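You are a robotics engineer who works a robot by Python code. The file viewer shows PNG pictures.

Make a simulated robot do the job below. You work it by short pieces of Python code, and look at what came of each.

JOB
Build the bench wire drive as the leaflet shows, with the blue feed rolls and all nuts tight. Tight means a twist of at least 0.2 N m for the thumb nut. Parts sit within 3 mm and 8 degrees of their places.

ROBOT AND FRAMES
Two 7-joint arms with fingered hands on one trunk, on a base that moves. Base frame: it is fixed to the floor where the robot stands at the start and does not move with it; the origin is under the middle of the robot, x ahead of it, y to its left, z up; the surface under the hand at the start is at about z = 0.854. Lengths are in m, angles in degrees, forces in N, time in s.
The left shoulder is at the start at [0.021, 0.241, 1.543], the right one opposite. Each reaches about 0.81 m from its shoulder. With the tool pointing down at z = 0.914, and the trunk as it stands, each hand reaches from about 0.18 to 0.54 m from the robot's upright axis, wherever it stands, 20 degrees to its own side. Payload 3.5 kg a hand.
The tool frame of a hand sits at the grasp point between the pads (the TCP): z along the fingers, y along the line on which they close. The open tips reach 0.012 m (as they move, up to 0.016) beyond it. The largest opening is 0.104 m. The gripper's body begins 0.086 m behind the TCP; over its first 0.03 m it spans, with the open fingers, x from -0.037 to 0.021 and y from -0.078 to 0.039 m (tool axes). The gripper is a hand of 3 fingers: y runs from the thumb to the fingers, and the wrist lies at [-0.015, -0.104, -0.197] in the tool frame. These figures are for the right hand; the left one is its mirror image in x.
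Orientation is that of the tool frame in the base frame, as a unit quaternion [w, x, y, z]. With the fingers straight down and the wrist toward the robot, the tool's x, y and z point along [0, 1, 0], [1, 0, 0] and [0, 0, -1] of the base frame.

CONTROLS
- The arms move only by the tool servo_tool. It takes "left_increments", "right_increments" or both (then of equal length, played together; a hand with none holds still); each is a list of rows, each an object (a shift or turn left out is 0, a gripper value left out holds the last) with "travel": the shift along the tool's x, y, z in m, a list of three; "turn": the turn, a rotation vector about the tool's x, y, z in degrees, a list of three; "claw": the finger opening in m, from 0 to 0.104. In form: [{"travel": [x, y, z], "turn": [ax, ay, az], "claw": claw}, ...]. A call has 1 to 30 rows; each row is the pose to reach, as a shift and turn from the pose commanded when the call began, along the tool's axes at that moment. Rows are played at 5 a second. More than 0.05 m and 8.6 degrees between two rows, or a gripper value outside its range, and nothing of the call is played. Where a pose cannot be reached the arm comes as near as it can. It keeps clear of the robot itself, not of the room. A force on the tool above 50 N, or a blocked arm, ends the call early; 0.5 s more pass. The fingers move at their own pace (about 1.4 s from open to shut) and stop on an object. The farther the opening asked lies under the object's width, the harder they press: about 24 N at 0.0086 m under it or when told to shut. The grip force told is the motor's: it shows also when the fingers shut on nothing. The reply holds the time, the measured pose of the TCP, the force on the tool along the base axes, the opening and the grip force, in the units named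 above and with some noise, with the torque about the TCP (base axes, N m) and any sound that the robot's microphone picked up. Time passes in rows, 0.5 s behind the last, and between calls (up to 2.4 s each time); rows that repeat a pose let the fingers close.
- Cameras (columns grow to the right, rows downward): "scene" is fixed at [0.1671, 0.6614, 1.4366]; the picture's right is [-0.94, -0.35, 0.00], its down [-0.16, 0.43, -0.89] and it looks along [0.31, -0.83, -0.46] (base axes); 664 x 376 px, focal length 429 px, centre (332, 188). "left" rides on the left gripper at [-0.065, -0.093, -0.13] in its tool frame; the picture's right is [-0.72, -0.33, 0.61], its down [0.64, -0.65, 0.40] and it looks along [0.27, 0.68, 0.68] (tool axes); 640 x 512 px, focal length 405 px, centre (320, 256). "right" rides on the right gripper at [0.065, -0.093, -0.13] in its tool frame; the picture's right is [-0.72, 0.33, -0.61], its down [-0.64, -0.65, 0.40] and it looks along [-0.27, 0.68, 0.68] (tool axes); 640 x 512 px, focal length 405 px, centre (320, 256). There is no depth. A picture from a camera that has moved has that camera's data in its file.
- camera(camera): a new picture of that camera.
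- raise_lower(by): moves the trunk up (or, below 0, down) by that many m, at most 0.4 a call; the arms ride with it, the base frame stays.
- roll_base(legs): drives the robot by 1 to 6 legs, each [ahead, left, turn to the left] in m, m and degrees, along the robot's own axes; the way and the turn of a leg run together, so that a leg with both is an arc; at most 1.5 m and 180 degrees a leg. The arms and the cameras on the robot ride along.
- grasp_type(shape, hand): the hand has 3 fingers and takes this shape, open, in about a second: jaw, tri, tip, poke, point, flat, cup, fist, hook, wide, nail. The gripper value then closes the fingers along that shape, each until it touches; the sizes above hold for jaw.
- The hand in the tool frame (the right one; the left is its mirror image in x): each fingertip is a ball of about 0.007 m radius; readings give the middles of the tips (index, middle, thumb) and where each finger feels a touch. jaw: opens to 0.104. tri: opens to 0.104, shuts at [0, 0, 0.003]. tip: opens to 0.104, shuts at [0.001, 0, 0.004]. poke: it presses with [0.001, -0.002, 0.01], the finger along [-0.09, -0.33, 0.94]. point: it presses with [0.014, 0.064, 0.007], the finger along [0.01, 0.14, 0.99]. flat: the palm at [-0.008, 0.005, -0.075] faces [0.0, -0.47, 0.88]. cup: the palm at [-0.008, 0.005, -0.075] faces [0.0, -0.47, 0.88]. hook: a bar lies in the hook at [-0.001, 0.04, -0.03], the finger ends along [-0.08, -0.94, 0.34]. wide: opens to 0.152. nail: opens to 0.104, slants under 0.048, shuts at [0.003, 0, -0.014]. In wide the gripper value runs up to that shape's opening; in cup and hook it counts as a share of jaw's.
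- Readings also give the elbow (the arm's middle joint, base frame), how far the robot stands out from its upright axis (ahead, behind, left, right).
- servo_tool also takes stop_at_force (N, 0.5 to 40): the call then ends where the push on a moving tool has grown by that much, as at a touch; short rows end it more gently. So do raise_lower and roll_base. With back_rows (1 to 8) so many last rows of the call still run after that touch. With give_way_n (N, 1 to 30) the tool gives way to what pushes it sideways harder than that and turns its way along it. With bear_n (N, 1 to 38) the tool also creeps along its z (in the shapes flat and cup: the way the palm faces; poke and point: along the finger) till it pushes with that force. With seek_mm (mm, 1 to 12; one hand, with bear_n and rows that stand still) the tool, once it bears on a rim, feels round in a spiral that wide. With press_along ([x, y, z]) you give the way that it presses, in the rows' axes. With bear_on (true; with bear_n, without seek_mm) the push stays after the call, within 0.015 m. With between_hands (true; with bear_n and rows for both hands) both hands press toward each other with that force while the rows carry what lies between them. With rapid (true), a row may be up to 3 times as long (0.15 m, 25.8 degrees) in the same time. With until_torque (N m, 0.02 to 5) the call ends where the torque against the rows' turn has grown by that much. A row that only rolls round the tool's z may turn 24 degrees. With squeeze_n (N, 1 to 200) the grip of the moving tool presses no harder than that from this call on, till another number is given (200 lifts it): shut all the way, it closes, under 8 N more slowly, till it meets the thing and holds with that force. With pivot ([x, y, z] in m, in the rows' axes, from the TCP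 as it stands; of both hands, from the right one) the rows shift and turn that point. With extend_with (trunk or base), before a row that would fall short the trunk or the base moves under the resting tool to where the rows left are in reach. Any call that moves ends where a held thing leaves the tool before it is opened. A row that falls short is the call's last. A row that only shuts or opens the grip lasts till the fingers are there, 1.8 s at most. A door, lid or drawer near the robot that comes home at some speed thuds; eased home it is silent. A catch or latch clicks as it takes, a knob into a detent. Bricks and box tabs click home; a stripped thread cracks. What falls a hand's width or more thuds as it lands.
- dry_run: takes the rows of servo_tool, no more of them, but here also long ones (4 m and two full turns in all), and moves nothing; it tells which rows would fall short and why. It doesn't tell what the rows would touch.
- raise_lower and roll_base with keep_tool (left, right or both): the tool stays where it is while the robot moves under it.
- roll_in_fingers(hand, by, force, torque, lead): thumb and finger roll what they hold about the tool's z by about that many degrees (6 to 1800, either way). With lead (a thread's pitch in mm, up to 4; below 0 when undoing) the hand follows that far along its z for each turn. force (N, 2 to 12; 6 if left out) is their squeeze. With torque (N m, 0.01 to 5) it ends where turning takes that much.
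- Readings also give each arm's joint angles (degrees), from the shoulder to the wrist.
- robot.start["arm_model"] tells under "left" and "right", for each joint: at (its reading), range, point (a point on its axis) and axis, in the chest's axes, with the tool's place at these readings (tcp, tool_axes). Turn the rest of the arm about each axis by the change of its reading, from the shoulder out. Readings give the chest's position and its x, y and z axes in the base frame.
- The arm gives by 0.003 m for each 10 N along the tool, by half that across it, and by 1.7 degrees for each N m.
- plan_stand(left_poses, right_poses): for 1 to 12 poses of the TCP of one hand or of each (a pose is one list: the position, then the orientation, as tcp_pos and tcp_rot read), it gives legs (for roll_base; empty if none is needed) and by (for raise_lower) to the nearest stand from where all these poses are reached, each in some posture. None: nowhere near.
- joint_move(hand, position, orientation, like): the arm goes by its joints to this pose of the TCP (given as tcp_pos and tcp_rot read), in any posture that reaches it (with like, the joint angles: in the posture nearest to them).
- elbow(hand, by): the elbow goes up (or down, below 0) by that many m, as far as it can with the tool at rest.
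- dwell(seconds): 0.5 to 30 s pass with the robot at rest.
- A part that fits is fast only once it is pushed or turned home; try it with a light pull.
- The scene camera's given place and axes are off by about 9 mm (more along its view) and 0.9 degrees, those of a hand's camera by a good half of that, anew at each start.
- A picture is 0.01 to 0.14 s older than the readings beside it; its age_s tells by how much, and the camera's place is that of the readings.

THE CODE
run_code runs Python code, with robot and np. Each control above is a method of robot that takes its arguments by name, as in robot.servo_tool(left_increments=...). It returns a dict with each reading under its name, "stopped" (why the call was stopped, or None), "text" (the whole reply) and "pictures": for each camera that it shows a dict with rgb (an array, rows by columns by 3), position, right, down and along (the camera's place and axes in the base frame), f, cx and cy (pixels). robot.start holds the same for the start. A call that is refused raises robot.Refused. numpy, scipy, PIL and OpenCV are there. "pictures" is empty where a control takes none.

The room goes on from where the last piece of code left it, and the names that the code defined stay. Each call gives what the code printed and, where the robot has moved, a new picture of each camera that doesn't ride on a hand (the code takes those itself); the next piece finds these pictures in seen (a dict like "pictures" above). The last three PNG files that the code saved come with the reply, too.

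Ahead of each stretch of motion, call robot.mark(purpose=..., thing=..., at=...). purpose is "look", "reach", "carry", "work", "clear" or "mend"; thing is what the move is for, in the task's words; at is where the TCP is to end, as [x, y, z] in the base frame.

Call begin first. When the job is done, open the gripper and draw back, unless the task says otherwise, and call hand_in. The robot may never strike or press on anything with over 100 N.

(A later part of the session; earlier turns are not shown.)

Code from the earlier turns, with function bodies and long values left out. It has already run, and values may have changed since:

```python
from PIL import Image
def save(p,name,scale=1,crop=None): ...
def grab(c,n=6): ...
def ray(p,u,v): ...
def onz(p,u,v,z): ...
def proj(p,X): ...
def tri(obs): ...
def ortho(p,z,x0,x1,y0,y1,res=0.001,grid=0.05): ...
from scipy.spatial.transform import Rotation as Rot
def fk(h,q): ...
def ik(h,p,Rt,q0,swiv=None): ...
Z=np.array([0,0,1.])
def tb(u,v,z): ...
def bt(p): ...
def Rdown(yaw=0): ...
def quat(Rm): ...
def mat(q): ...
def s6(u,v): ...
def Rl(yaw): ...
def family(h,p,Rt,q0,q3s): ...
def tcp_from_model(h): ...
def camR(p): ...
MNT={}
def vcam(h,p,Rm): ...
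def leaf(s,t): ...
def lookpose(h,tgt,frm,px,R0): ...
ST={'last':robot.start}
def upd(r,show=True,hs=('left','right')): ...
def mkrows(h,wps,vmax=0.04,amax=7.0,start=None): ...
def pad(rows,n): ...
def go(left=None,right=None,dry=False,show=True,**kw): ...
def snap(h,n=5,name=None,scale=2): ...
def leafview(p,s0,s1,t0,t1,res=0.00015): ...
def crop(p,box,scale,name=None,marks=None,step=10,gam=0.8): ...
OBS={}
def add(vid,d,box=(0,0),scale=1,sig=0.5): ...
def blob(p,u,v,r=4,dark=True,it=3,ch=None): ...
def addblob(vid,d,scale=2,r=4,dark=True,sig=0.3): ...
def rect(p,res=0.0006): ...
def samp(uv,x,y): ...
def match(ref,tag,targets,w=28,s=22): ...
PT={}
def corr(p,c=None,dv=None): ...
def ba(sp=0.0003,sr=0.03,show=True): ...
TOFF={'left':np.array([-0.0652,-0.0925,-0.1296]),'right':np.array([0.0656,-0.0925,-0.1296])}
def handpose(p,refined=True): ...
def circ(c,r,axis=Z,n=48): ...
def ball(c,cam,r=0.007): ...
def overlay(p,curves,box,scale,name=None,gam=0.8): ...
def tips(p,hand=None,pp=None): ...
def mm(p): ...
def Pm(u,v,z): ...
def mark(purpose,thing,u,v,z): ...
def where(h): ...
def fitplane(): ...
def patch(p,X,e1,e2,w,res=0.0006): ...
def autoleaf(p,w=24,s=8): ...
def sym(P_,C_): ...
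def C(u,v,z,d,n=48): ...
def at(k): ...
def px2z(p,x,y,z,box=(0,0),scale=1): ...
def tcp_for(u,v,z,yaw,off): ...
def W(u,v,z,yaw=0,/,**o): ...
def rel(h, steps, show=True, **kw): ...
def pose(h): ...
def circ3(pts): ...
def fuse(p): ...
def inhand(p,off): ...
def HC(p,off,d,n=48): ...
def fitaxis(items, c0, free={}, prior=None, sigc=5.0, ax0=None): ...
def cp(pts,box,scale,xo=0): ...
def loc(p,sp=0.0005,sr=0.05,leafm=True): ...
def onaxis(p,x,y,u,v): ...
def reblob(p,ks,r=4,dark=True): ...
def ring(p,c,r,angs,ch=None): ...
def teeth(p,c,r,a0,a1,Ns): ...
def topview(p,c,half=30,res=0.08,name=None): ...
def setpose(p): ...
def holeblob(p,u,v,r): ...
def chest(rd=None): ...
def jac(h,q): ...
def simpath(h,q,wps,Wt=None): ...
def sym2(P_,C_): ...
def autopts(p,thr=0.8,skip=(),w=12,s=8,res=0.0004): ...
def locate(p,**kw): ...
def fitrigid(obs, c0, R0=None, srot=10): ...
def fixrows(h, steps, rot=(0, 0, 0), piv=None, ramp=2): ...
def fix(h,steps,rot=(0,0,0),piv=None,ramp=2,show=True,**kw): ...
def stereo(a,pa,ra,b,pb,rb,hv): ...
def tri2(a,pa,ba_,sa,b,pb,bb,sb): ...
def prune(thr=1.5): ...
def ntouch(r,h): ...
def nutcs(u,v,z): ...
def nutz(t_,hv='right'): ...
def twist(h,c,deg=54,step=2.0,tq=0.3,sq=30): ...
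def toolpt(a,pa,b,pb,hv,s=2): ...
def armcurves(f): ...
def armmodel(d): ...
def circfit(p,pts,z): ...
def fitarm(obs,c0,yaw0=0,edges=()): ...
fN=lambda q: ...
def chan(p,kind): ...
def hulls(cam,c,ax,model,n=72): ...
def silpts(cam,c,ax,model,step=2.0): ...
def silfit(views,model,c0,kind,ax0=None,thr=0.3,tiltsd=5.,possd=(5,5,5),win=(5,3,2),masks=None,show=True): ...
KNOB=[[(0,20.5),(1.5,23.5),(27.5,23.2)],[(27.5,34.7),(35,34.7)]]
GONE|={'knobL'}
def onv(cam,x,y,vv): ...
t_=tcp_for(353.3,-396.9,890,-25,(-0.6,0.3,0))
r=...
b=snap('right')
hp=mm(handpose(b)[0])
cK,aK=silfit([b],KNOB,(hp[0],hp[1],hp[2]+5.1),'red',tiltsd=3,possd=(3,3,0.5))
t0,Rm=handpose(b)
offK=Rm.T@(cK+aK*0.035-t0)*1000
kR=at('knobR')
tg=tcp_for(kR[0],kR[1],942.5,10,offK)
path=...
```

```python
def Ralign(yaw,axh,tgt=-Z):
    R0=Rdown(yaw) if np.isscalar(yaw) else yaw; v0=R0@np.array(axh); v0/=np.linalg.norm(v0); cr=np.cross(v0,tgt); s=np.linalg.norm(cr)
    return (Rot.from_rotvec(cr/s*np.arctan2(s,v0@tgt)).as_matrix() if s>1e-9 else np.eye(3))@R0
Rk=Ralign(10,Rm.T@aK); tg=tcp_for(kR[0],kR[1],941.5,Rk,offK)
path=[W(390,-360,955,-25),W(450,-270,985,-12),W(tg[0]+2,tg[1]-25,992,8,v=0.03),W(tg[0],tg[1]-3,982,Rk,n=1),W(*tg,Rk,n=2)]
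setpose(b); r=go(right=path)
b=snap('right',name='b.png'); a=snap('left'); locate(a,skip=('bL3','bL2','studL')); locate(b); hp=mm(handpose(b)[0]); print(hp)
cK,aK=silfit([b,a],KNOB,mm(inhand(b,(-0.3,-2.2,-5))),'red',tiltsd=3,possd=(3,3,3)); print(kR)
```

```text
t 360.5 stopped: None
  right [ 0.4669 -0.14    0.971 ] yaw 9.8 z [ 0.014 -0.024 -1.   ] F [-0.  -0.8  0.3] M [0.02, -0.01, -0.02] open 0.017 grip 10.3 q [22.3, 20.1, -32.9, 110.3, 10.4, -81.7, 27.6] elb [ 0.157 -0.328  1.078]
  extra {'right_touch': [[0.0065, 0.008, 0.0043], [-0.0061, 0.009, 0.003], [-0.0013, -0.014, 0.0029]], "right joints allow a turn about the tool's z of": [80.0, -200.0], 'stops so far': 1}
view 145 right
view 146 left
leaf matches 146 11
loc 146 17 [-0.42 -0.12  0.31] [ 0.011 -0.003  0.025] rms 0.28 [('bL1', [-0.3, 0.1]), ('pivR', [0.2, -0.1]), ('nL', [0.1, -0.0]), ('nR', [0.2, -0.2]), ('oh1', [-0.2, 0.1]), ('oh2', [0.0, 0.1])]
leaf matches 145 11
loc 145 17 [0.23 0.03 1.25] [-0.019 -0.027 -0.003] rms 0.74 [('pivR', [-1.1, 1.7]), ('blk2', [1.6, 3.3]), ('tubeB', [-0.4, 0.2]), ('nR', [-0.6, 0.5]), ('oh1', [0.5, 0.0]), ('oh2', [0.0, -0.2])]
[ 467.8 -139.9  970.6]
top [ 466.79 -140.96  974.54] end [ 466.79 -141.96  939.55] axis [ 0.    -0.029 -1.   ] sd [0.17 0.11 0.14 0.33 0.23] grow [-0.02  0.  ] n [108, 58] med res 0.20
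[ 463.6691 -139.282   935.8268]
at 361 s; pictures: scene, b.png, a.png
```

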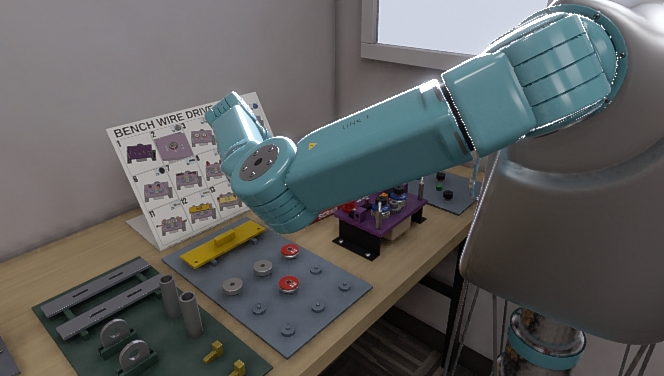

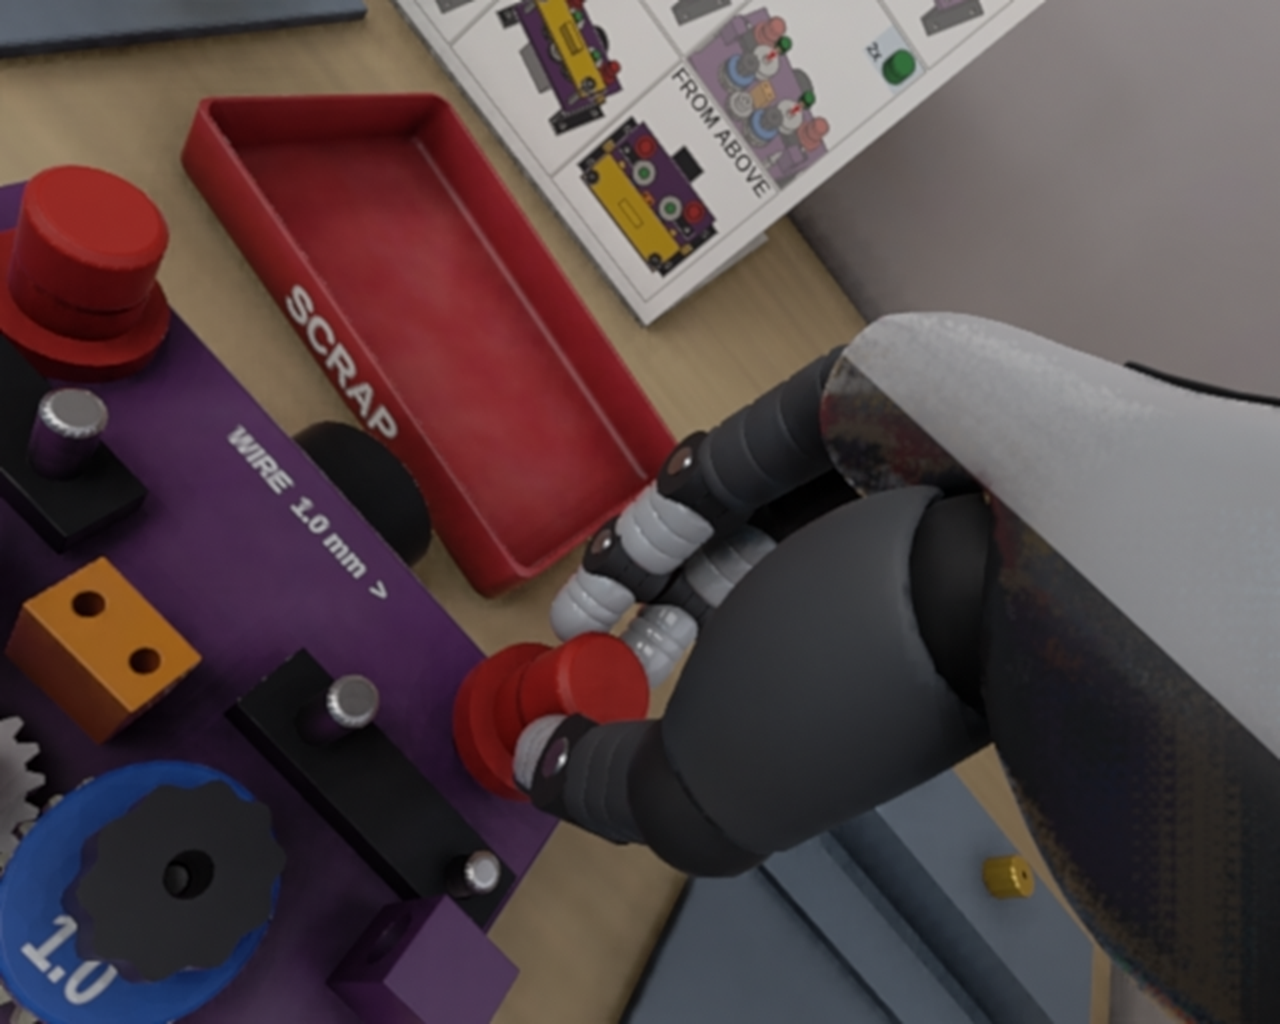

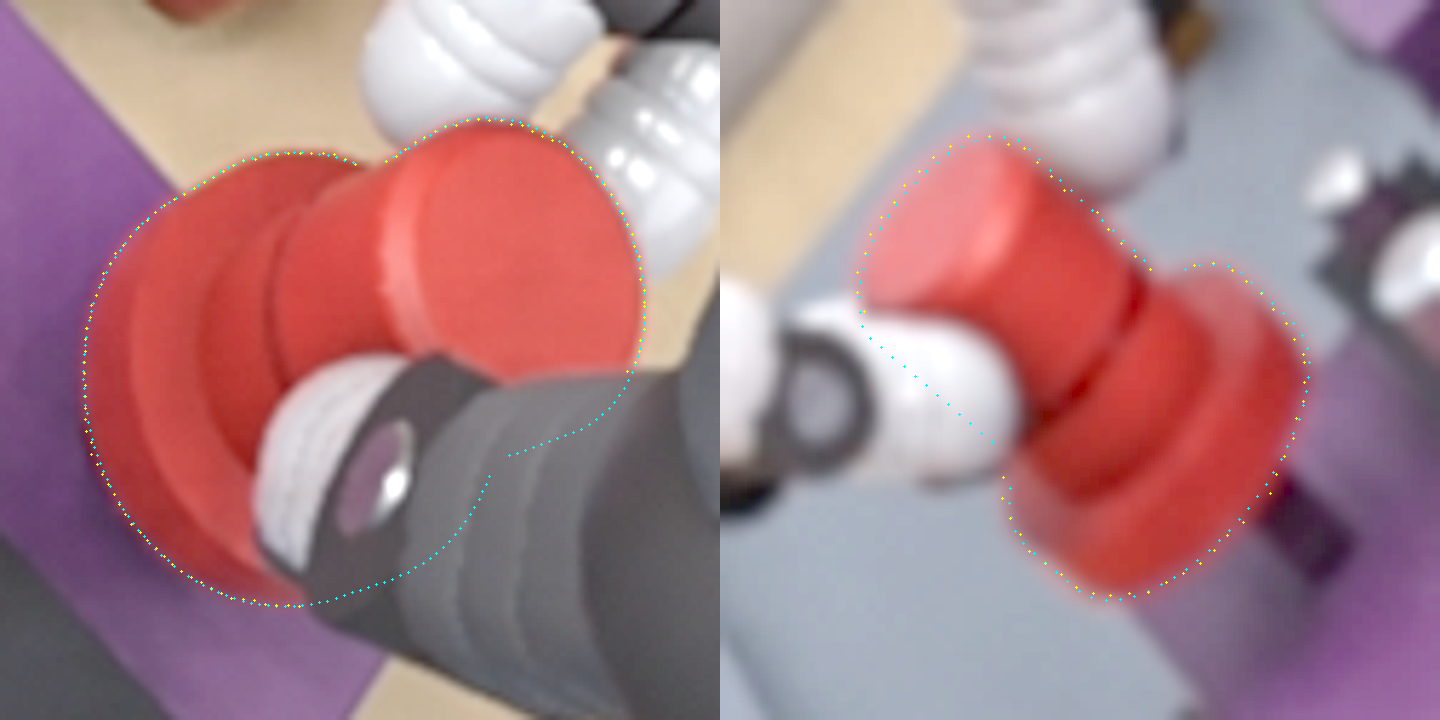

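```python
OBS.pop((b['id'],'blk2')); GONE|={'blk2'}
add(b['id'],{'pivR':(481,871),'bR2':(445,897),'bR3':(519,971),'bR1':(381,979),'nR':(188,874)},(0,0),2,sig=0.5); loc(b); print(mm(handpose(b)[0]))
cK,aK=silfit([b,a],KNOB,mm(cK),'red',tiltsd=3,possd=(3,3,3),win=(3,2)); print(kR)
t0,Rm=handpose(b); print('in hand top',(Rm.T@(cK-t0)*1000).round(2),'end',(Rm.T@(cK+aK*0.035-t0)*1000).round(2))
overlay(b,[np.array([PT[k]]) for k in ('pivR','bR1','bR2','bR3','nR','oh1','oh2')]+[C(437.3,-108.8,951.3,10,16),C(437.75,-36.7,951.3,10,16)],(0,180,300,512),3.6,'b.png',gam=0.6)
```

```text
leaf matches 145 11
loc 145 19 [0.67 0.   0.92] [-0.038 -0.089 -0.002] rms 0.35 [('pivR', [0.1, 0.5]), ('tubeB', [-0.5, 0.0]), ('nR', [0.1, 0.2]), ('oh1', [0.4, -0.3]), ('oh2', [0.0, -0.4]), ('bR2', [-1.2, 0.0]), ('bR3', [-0.4, 0.4]), ('bR1', [0.3, 1.3])]
[ 467.7 -140.   971. ]
top [ 466.86 -141.24  974.55] end [ 466.84 -142.2   939.57] axis [-0.001 -0.027 -1.   ] sd [0.17 0.1  0.12 0.34 0.23] grow [0.08 0.02] n [108, 60] med res 0.18
[ 463.6691 -139.282   935.8268]
in hand top [-1.13 -0.96 -3.52] end [-1.21 -1.43 31.48]
at 361 s; pictures: a.png, b.png
```

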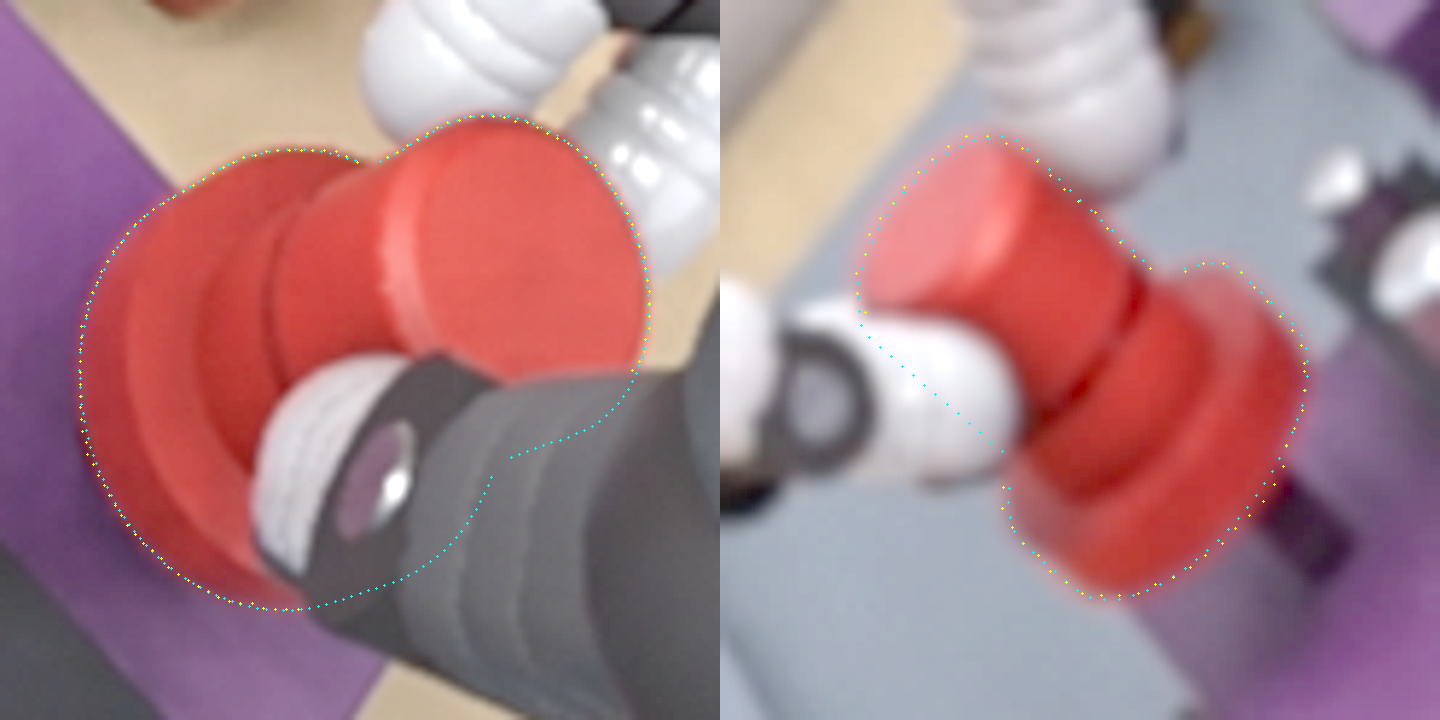

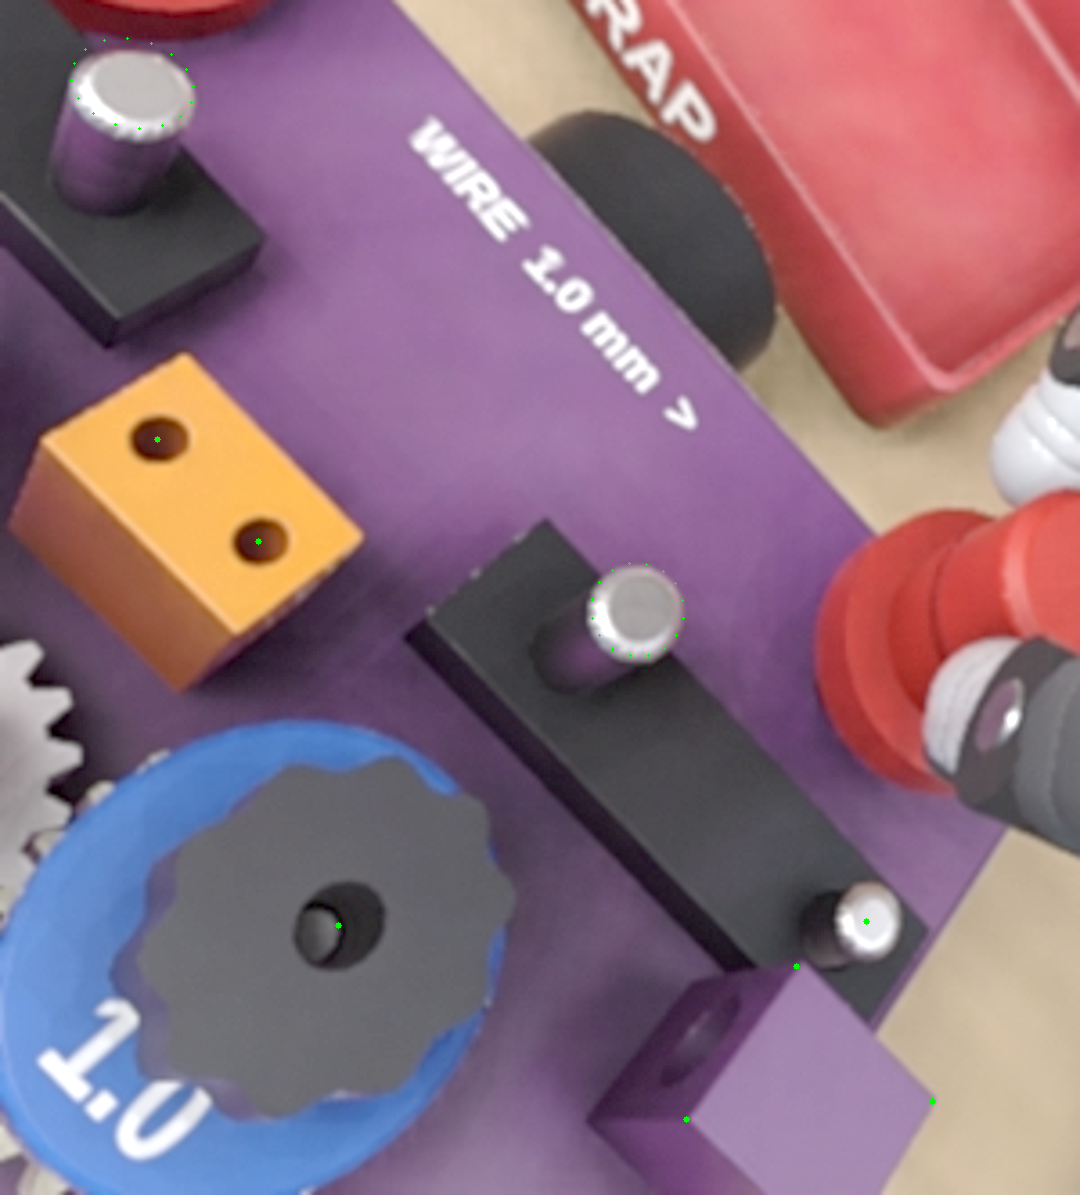

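```python
r=fix('right',[(-1.6,1.5,-0.5),(-3.15,2.9,-1.3)],rot=(1.55,0,0),piv=(466.84,-142.2,939.6))
b=snap('right'); a=snap('left'); locate(a,skip=('bL3','bL2','studL')); locate(b); print(mm(handpose(b)[0]))
cK,aK=silfit([b,a],KNOB,(463.7,-139.3,973.3),'red',tiltsd=3,possd=(3,3,3)); print(kR)
```

```text
t 361.4 stopped: None
  right [ 0.4641 -0.137   0.9702] yaw 9.8 z [ 0.009 -0.001 -1.   ] F [-0.2 -0.1 -0.4] M [0.02, -0.02, 0.04] open 0.017 grip 9.7 q [21.3, 20.3, -32.3, 110.9, 11.2, -80.9, 27.9] elb [ 0.152 -0.331  1.077]
  extra {'right_touch': [[0.0062, 0.0072, 0.0042], [-0.0057, 0.0087, 0.0035], [-0.0004, -0.0139, 0.0025]], "right joints allow a turn about the tool's z of": [80.0, -200.0], 'stops so far': 1}
view 147 right
view 148 left
leaf matches 148 11
loc 148 17 [-0.4  -0.09  0.29] [ 0.012 -0.002  0.03 ] rms 0.30 [('bL1', [-0.5, 0.2]), ('pivR', [-0.0, 0.2]), ('nL', [0.1, -0.0]), ('nR', [0.2, -0.2]), ('oh1', [-0.3, 0.1]), ('oh2', [-0.0, 0.0])]
leaf matches 147 12
loc 147 17 [0.18 0.26 0.06] [ 0.024 -0.015 -0.028] rms 0.34 [('bR2', [0.4, -0.5]), ('pivR', [-1.3, 1.1]), ('nR', [-0.5, 0.2]), ('oh1', [0.5, -0.1]), ('oh2', [-0.0, 0.1])]
[ 464.3 -137.6  970.1]
top [ 463.56 -138.89  973.39] end [ 463.51 -139.07  938.4 ] axis [-0.002 -0.005 -1.   ] sd [0.14 0.09 0.12 0.32 0.21] grow [0.15 0.09] n [107, 58] med res 0.16
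[ 463.6691 -139.282   935.8268]
at 361 s; pictures: scene, a.png
```

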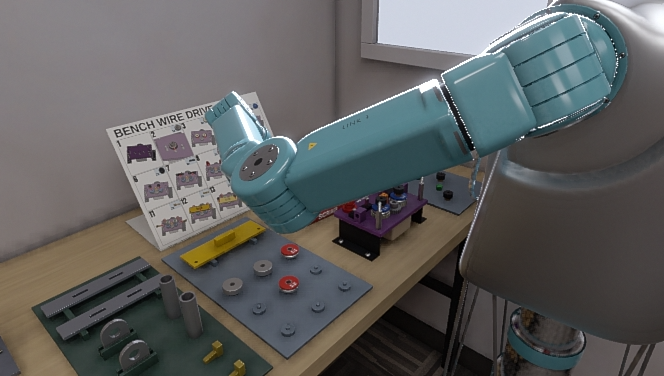

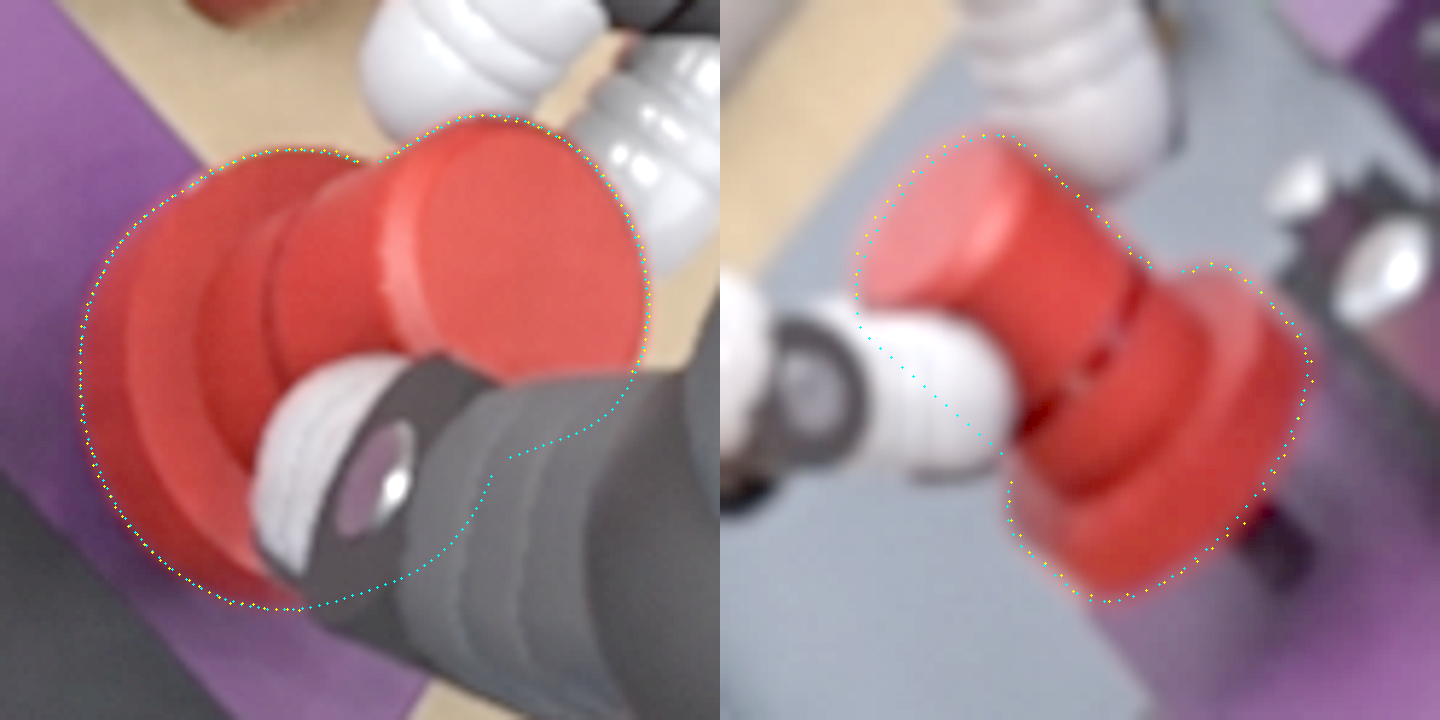

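```python
r=rel('right',[(0.1,-0.2,-d) for d in (2,4,7,10,13,15,16.5,18,19.5,20.5)],stop_at_force=5)
snapd=r.get('heard')
if snapd:
    mark('work','red knob',464,-138,953)
    r=rel('right',[(0,0,1),(0,0,2),(0,0,2.5),(0,0,2.5),(0,0,2.5)],stop_at_force=4)
b=snap('right'); a=snap('left'); locate(a,skip=('bL3','bL2','studL')); locate(b); hp=mm(handpose(b)[0]); print(hp)
cK,aK=silfit([b,a],KNOB,(463.6,-139.2,hp[2]+3.4),'red',tiltsd=3,possd=(3,3,3))
```

```text
t 364.2 stopped: stopped in row 10 (right hand): the force on the tool changed by as much as was asked; the commanded pose now lies on the row's line, as far along as the tool got
  right [ 0.466  -0.1364  0.953 ] yaw 9.8 z [ 0.009 -0.001 -1.   ] F [0.  0.2 1.4] M [0.01, 0.01, 0.04] open 0.0166 grip 14.7 q [20.1, 20.1, -32.8, 108.6, 10.2, -77.7, 27.9] elb [ 0.144 -0.333  1.072]
  extra {'right_touch': [[0.0065, 0.0072, 0.0033], [-0.0076, 0.0091, 0.0031], [-0.0006, -0.0125, 0.0027]], "right joints allow a turn about the tool's z of": [70.0, -200.0], 'heard': 'snap', 'stops so far': 1, 'stopped in row 10 (right hand)': "the force on the tool changed by as much as was asked; the commanded pose now lies on the row's line, as far along as the tool got"}
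t 365.5 stopped: None
  right [ 0.4636 -0.1375  0.9528] yaw 9.6 z [ 0.009 -0.001 -1.   ] F [ 0.5  0.8 -2.1] M [-0.02, -0.01, 0.01] open 0.0154 grip 13.7 q [20.1, 20.2, -32.7, 108.8, 10.2, -77.9, 27.9] elb [ 0.144 -0.333  1.072]
  extra {'left_mean force': [0.17, -0.22, 0.28], 'right_mean force': [1.33, 0.17, -2.33], 'right_touch': [[0.0058, 0.0077, 0.0033], [-0.0057, 0.0091, 0.0042], [-0.0015, -0.012, 0.0031]], "right joints allow a turn about the tool's z of": [80.0, -200.0], 'stops so far': 1}
view 149 right
view 150 left
leaf matches 150 11
loc 150 16 [-0.41 -0.15  0.26] [0.014 0.001 0.022] rms 0.29 [('bL1', [-0.4, 0.1]), ('nL', [0.1, -0.0]), ('nR', [0.1, -0.1]), ('oh1', [-0.1, -0.0]), ('oh2', [0.0, 0.1])]
leaf matches 149 10
loc 149 15 [ 1.92  0.37 -0.02] [ 0.062  0.012 -0.037] rms 0.41 [('bR2', [0.8, -1.2]), ('pivR', [-1.1, 0.9]), ('nR', [-0.8, 0.1]), ('oh1', [0.5, -0.0]), ('oh2', [-0.0, 0.2])]
[ 464.5 -137.9  953.5]
top [ 463.8  -139.12  956.75] end [ 463.73 -138.93  921.75] axis [-0.002  0.006 -1.   ] sd [0.2  0.1  0.11 0.42 0.28] grow [0.1 0.2] n [82, 58] med res 0.20
at 366 s; pictures: scene, a.png
```

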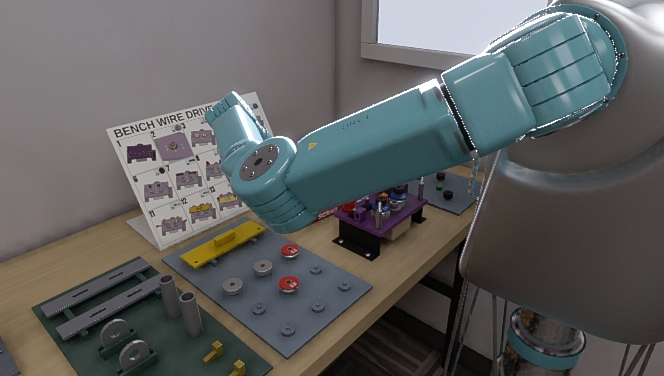

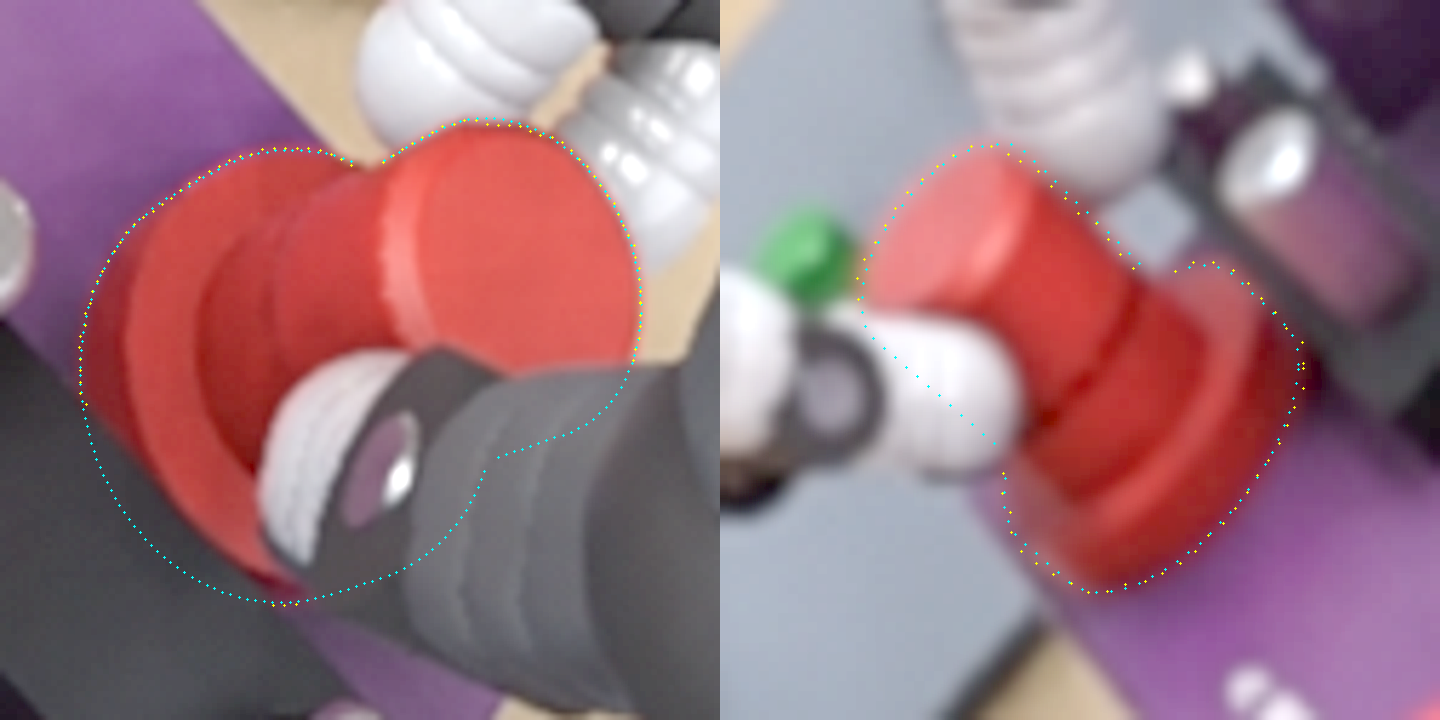

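```python
GONE|={'knobR'}
mark('clear','red knob',464,-138,990)
r=rel('right',[(0,0,-0.5,0.029),(0,0,-0.5,0.029),(0,0,14,0.029),(0,0,36,0.029)])
gA=at('grayA'); print(gA,at('grayB'))
pr=[W(450,-200,1015,25),W(440,-262,1015,48)]
for w,o in zip(pr,simpath('right',ST['last']['right_joint angles'],pr)): print(mm(w[0]),o)
Rm=Rdown(48); t0=Pm(440,-262,1015); Rw=Rm@MNT['right'][1]; cam=dict(position=t0+Rm@TOFF['right'],right=Rw[:,0],down=Rw[:,1],along=Rw[:,2],f=405,cx=320,cy=256)
print(mm(cam['position']),[proj(cam,Pm(*x)).round() for x in [(437,-109,965),(437,-37,965),(396,-108,965),(436,-155,940)]])
tg=tcp_for(gA[0],gA[1],896,-100,(1,0,0))
pl=[W(503,205,960,-98,claw=0.056),W(*tg,-100,v=0.025)]
for w,o in zip(pl,simpath('left',ST['last']['left_joint angles'],pl)): print(mm(w[0]),o)
```

```text
t 367.6 stopped: None
  right [ 0.4646 -0.1376  0.9921] yaw 9.6 z [ 0.009 -0.001 -1.   ] F [0.3 0.4 0. ] M [-0.01, 0.0, 0.03] open 0.0276 grip 0.0 q [23.0, 20.1, -31.4, 113.3, 12.4, -84.9, 27.6] elb [ 0.161 -0.332  1.077]
  extra {"right joints allow a turn about the tool's z of": [70.0, -210.0], 'stops so far': 1}
[505.7768 233.0375 878.8919] [506.8538 311.1048 878.9024]
[ 450. -200. 1015.] (array([ 21.4,  33.8, -22.8, 117.5,  35.6, -80.2,  11.1]), array([ 143.9, -398.6, 1106.9]))
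[ 440. -262. 1015.] (array([ 20.6,  45.7, -16.9, 108.8,  64.5, -73.3, -21.5]), array([ 129. , -449.7, 1143.6]))
[ 329.4 -286.8 1144.6] [array([205., 117.]), array([189.,  32.]), array([135.,  96.]), array([197., 202.])]
[503. 205. 960.] (array([ 55.7,  30.9, -53.7,  59.2,  92.8, -79.9, -83.2]), array([ 263.8,  376.1, 1192.6]))
[504.8 233.2 896. ] (array([  55.3,   24.8,  -54.1,   38.5,   93.2,  -79. , -101.1]), array([ 273.1,  346.1, 1183.2]))
at 368 s; pictures: scene
```

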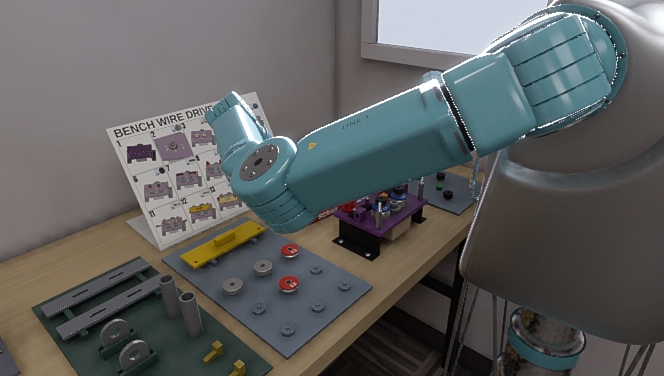

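```python
def camat(h,u,v,z,yaw):
    Rm=Rdown(yaw) if np.isscalar(yaw) else yaw; t0=Pm(u,v,z); Rw=Rm@MNT[h][1]; return dict(position=t0+Rm@TOFF[h],right=Rw[:,0],down=Rw[:,1],along=Rw[:,2],f=405,cx=320,cy=256)
for hp in [(470,-250,1015,30),(480,-250,1000,35),(460,-245,1010,30),(490,-255,1000,40)]:
    cam=camat('right',*hp); print(hp,mm(cam['position']),[proj(cam,Pm(*x)).round() for x in [(437,-109,965),(437,-37,965),(396,-108,965)]],simpath('right',ST['last']['right_joint angles'],[W(*hp)])[0][1])
```

```text
(470, -250, 1015, 30) [ 357.1 -239.4 1144.6] [array([ 72., 127.]), array([15.,  4.]), array([-38., 126.])] [ 144.  -424.9 1127.1]
(480, -250, 1000, 35) [ 366.6 -249.3 1129.6] [array([ 82., 100.]), array([ 37., -22.]), array([-35.,  87.])] [ 151.  -423.7 1129.8]
(460, -245, 1010, 30) [ 347.1 -234.4 1139.6] [array([101., 129.]), array([44.,  8.]), array([ -3., 128.])] [ 136.1 -426.4 1124.7]
(490, -255, 1000, 40) [ 377.  -264.2 1129.6] [array([83., 85.]), array([ 54., -30.]), array([-33.,  62.])] [ 161.7 -423.6 1135.9]
at 368 s; pictures: none, as the robot has not moved
```

```python
tg=tcp_for(gA[0],gA[1],897,-65,(1,0,0))
mark('reach','gray roll',tg[0],tg[1],879)
pr=[W(458,-200,1015,25,n=4),W(455,-245,1020,35,n=3)]
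pl=[W(503,205,960,-80,claw=0.056,n=3),W(*tg,-65,n=4)]
r=go(left=pl,right=pr); print(r['stands out'])
a=snap('left',name='a.png'); b=snap('right',name='b.png'); locate(a); locate(b); print(mm(handpose(a)[0]))
```

```text
t 369.7 stopped: None
  left [0.5049 0.2331 0.8969] yaw -64.9 z [-0.003  0.003 -1.   ] F [-0.1 -0.7  0.3] M [-0.01, -0.01, 0.03] open 0.0546 grip 0.1 q [42.2, 37.5, -49.7, 68.9, 83.8, -56.2, -56.2] elb [0.213 0.406 1.159]
  right [ 0.4571 -0.2456  1.0208] yaw 35.0 z [ 0.003  0.001 -1.   ] F [-0.5 -0.1  0.1] M [-0.01, -0.02, -0.04] open 0.0276 grip 0.1 q [22.0, 41.0, -18.2, 111.8, 51.6, -75.2, -4.8] elb [ 0.137 -0.429  1.13 ]
  extra {"left joints allow a turn about the tool's z of": [40.0, -190.0], "right joints allow a turn about the tool's z of": [110.0, -180.0], 'stops so far': 1}
[0.552, 0.24, 0.481, 0.508]
view 151 left
view 152 right
leaf matches 151 5
loc 151 5 [-0.26 -0.48 -0.14] [ 0.055 -0.04  -0.005] rms 0.07 []
leaf matches 152 42
loc 152 49 [-0.46  0.39 -0.5 ] [-0.036 -0.026  0.078] rms 0.26 [('bR2', [-0.6, 1.0]), ('bR3', [-0.5, -0.3]), ('bR4', [0.9, 1.7]), ('pivR', [0.1, -0.6]), ('scr2', [-0.4, -0.4]), ('oh1', [0.0, -0.0]), ('oh2', [0.1, -0.1])]
[505.2 231.9 898. ]
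at 370 s; pictures: scene, a.png, b.png
```

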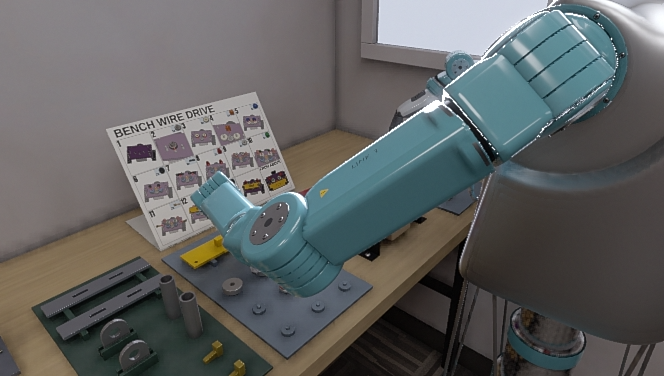

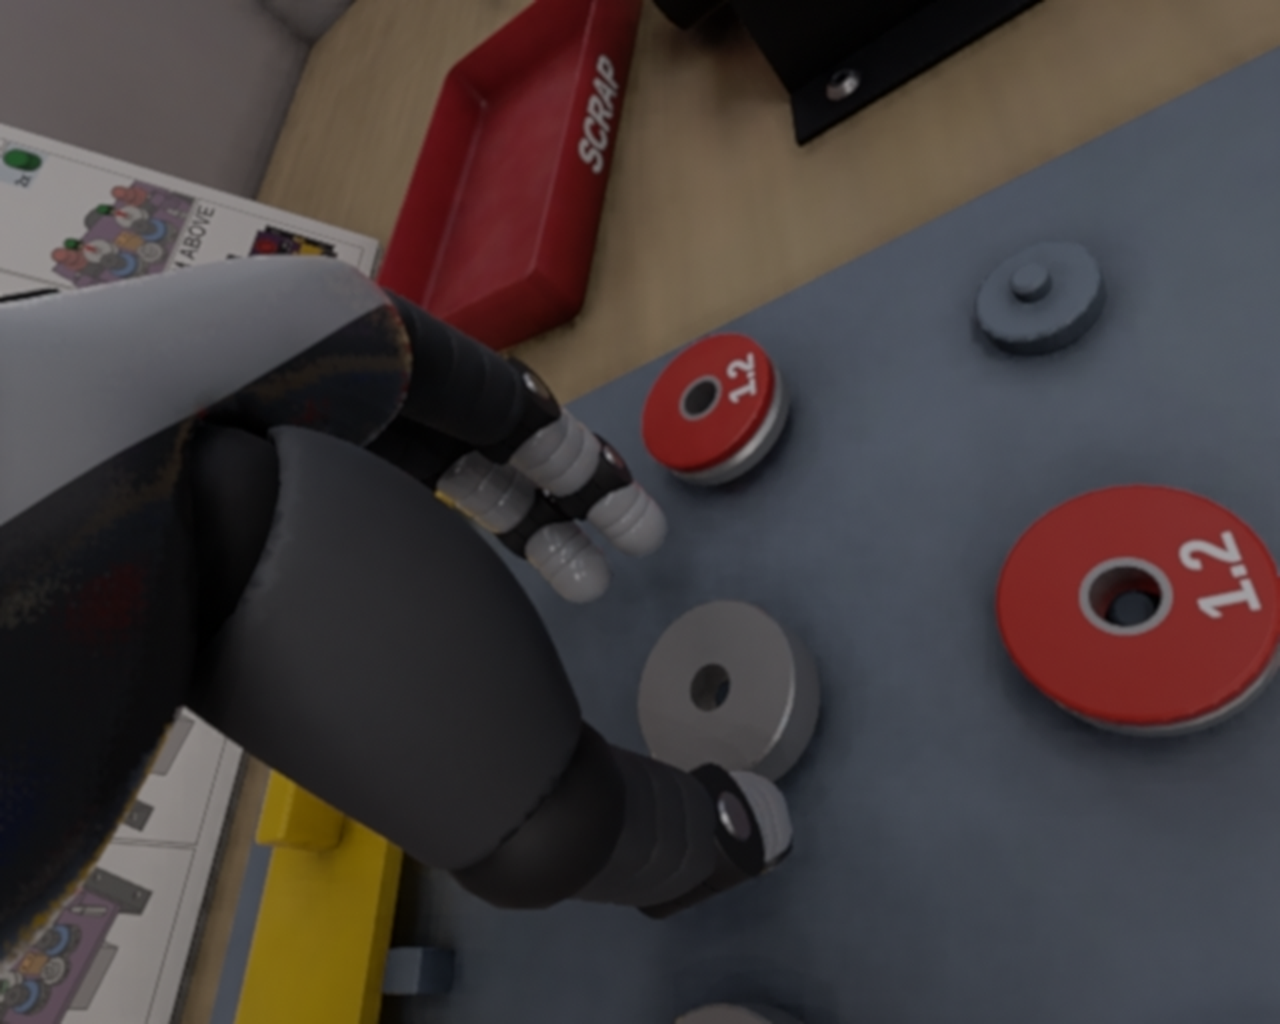

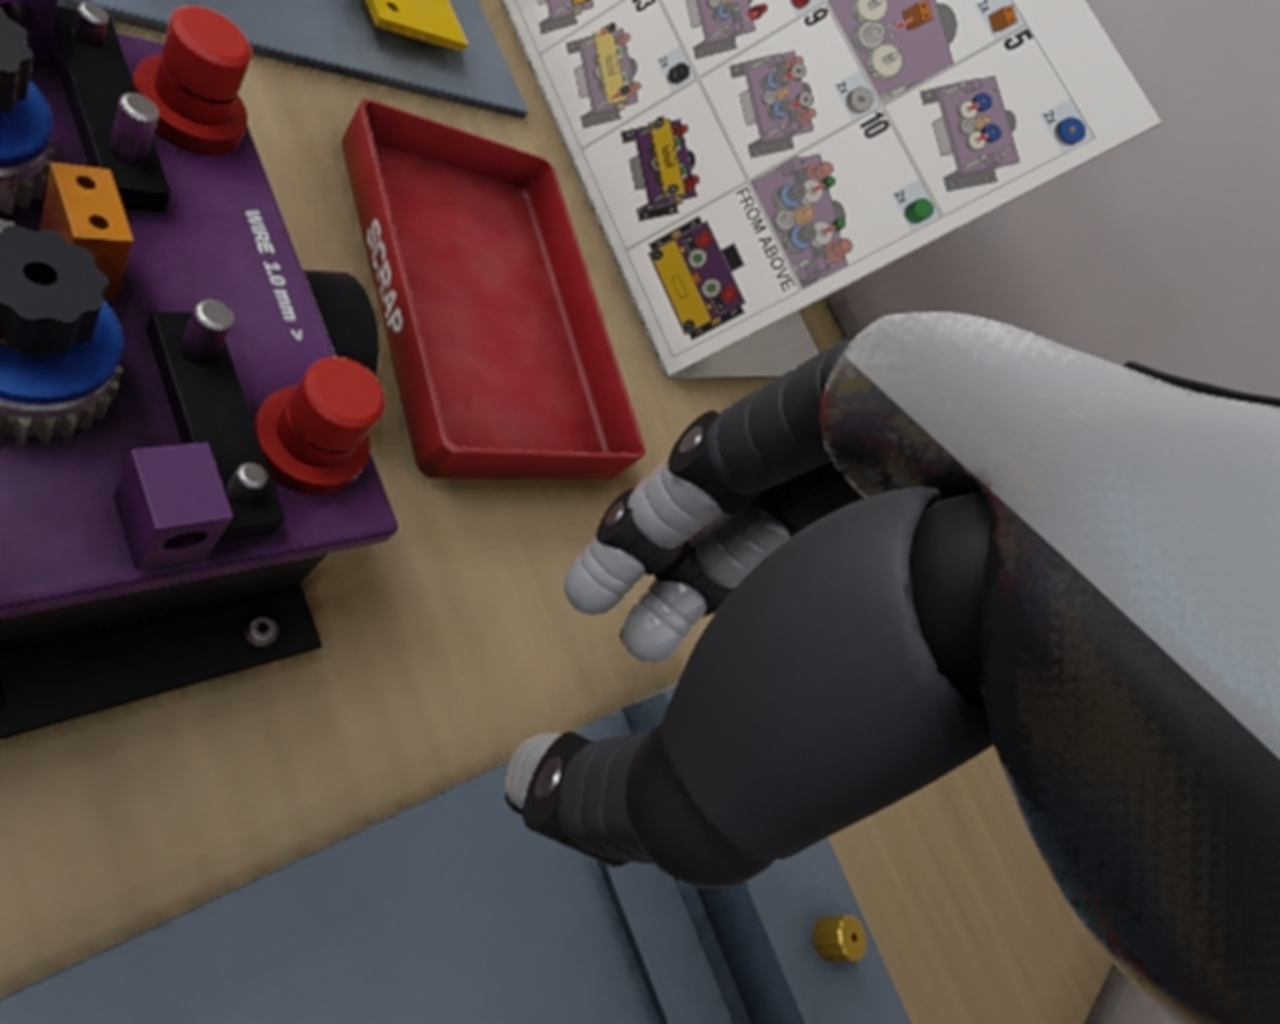

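```python
vR0=b
print(px2z(a,710/2,686/2,879.2))
hp=mm(handpose(a)[0])
im1=overlay(a,[C(505.8,233,879.2,40),C(505.8,233,879.2,10.4,16),(C(505.8,233,867.2,40),1)],(310,290,420,400),7,gam=0.7)
im2=crop(b,(40,30,150,140),7,gam=0.7)
Image.fromarray(np.hstack([im1,im2])).save('a.png')
crop(b,(50,135,160,295),7,'b.png',gam=0.6)
```

```text
[505.9 232.7 879.2]
at 370 s; pictures: a.png, b.png
```

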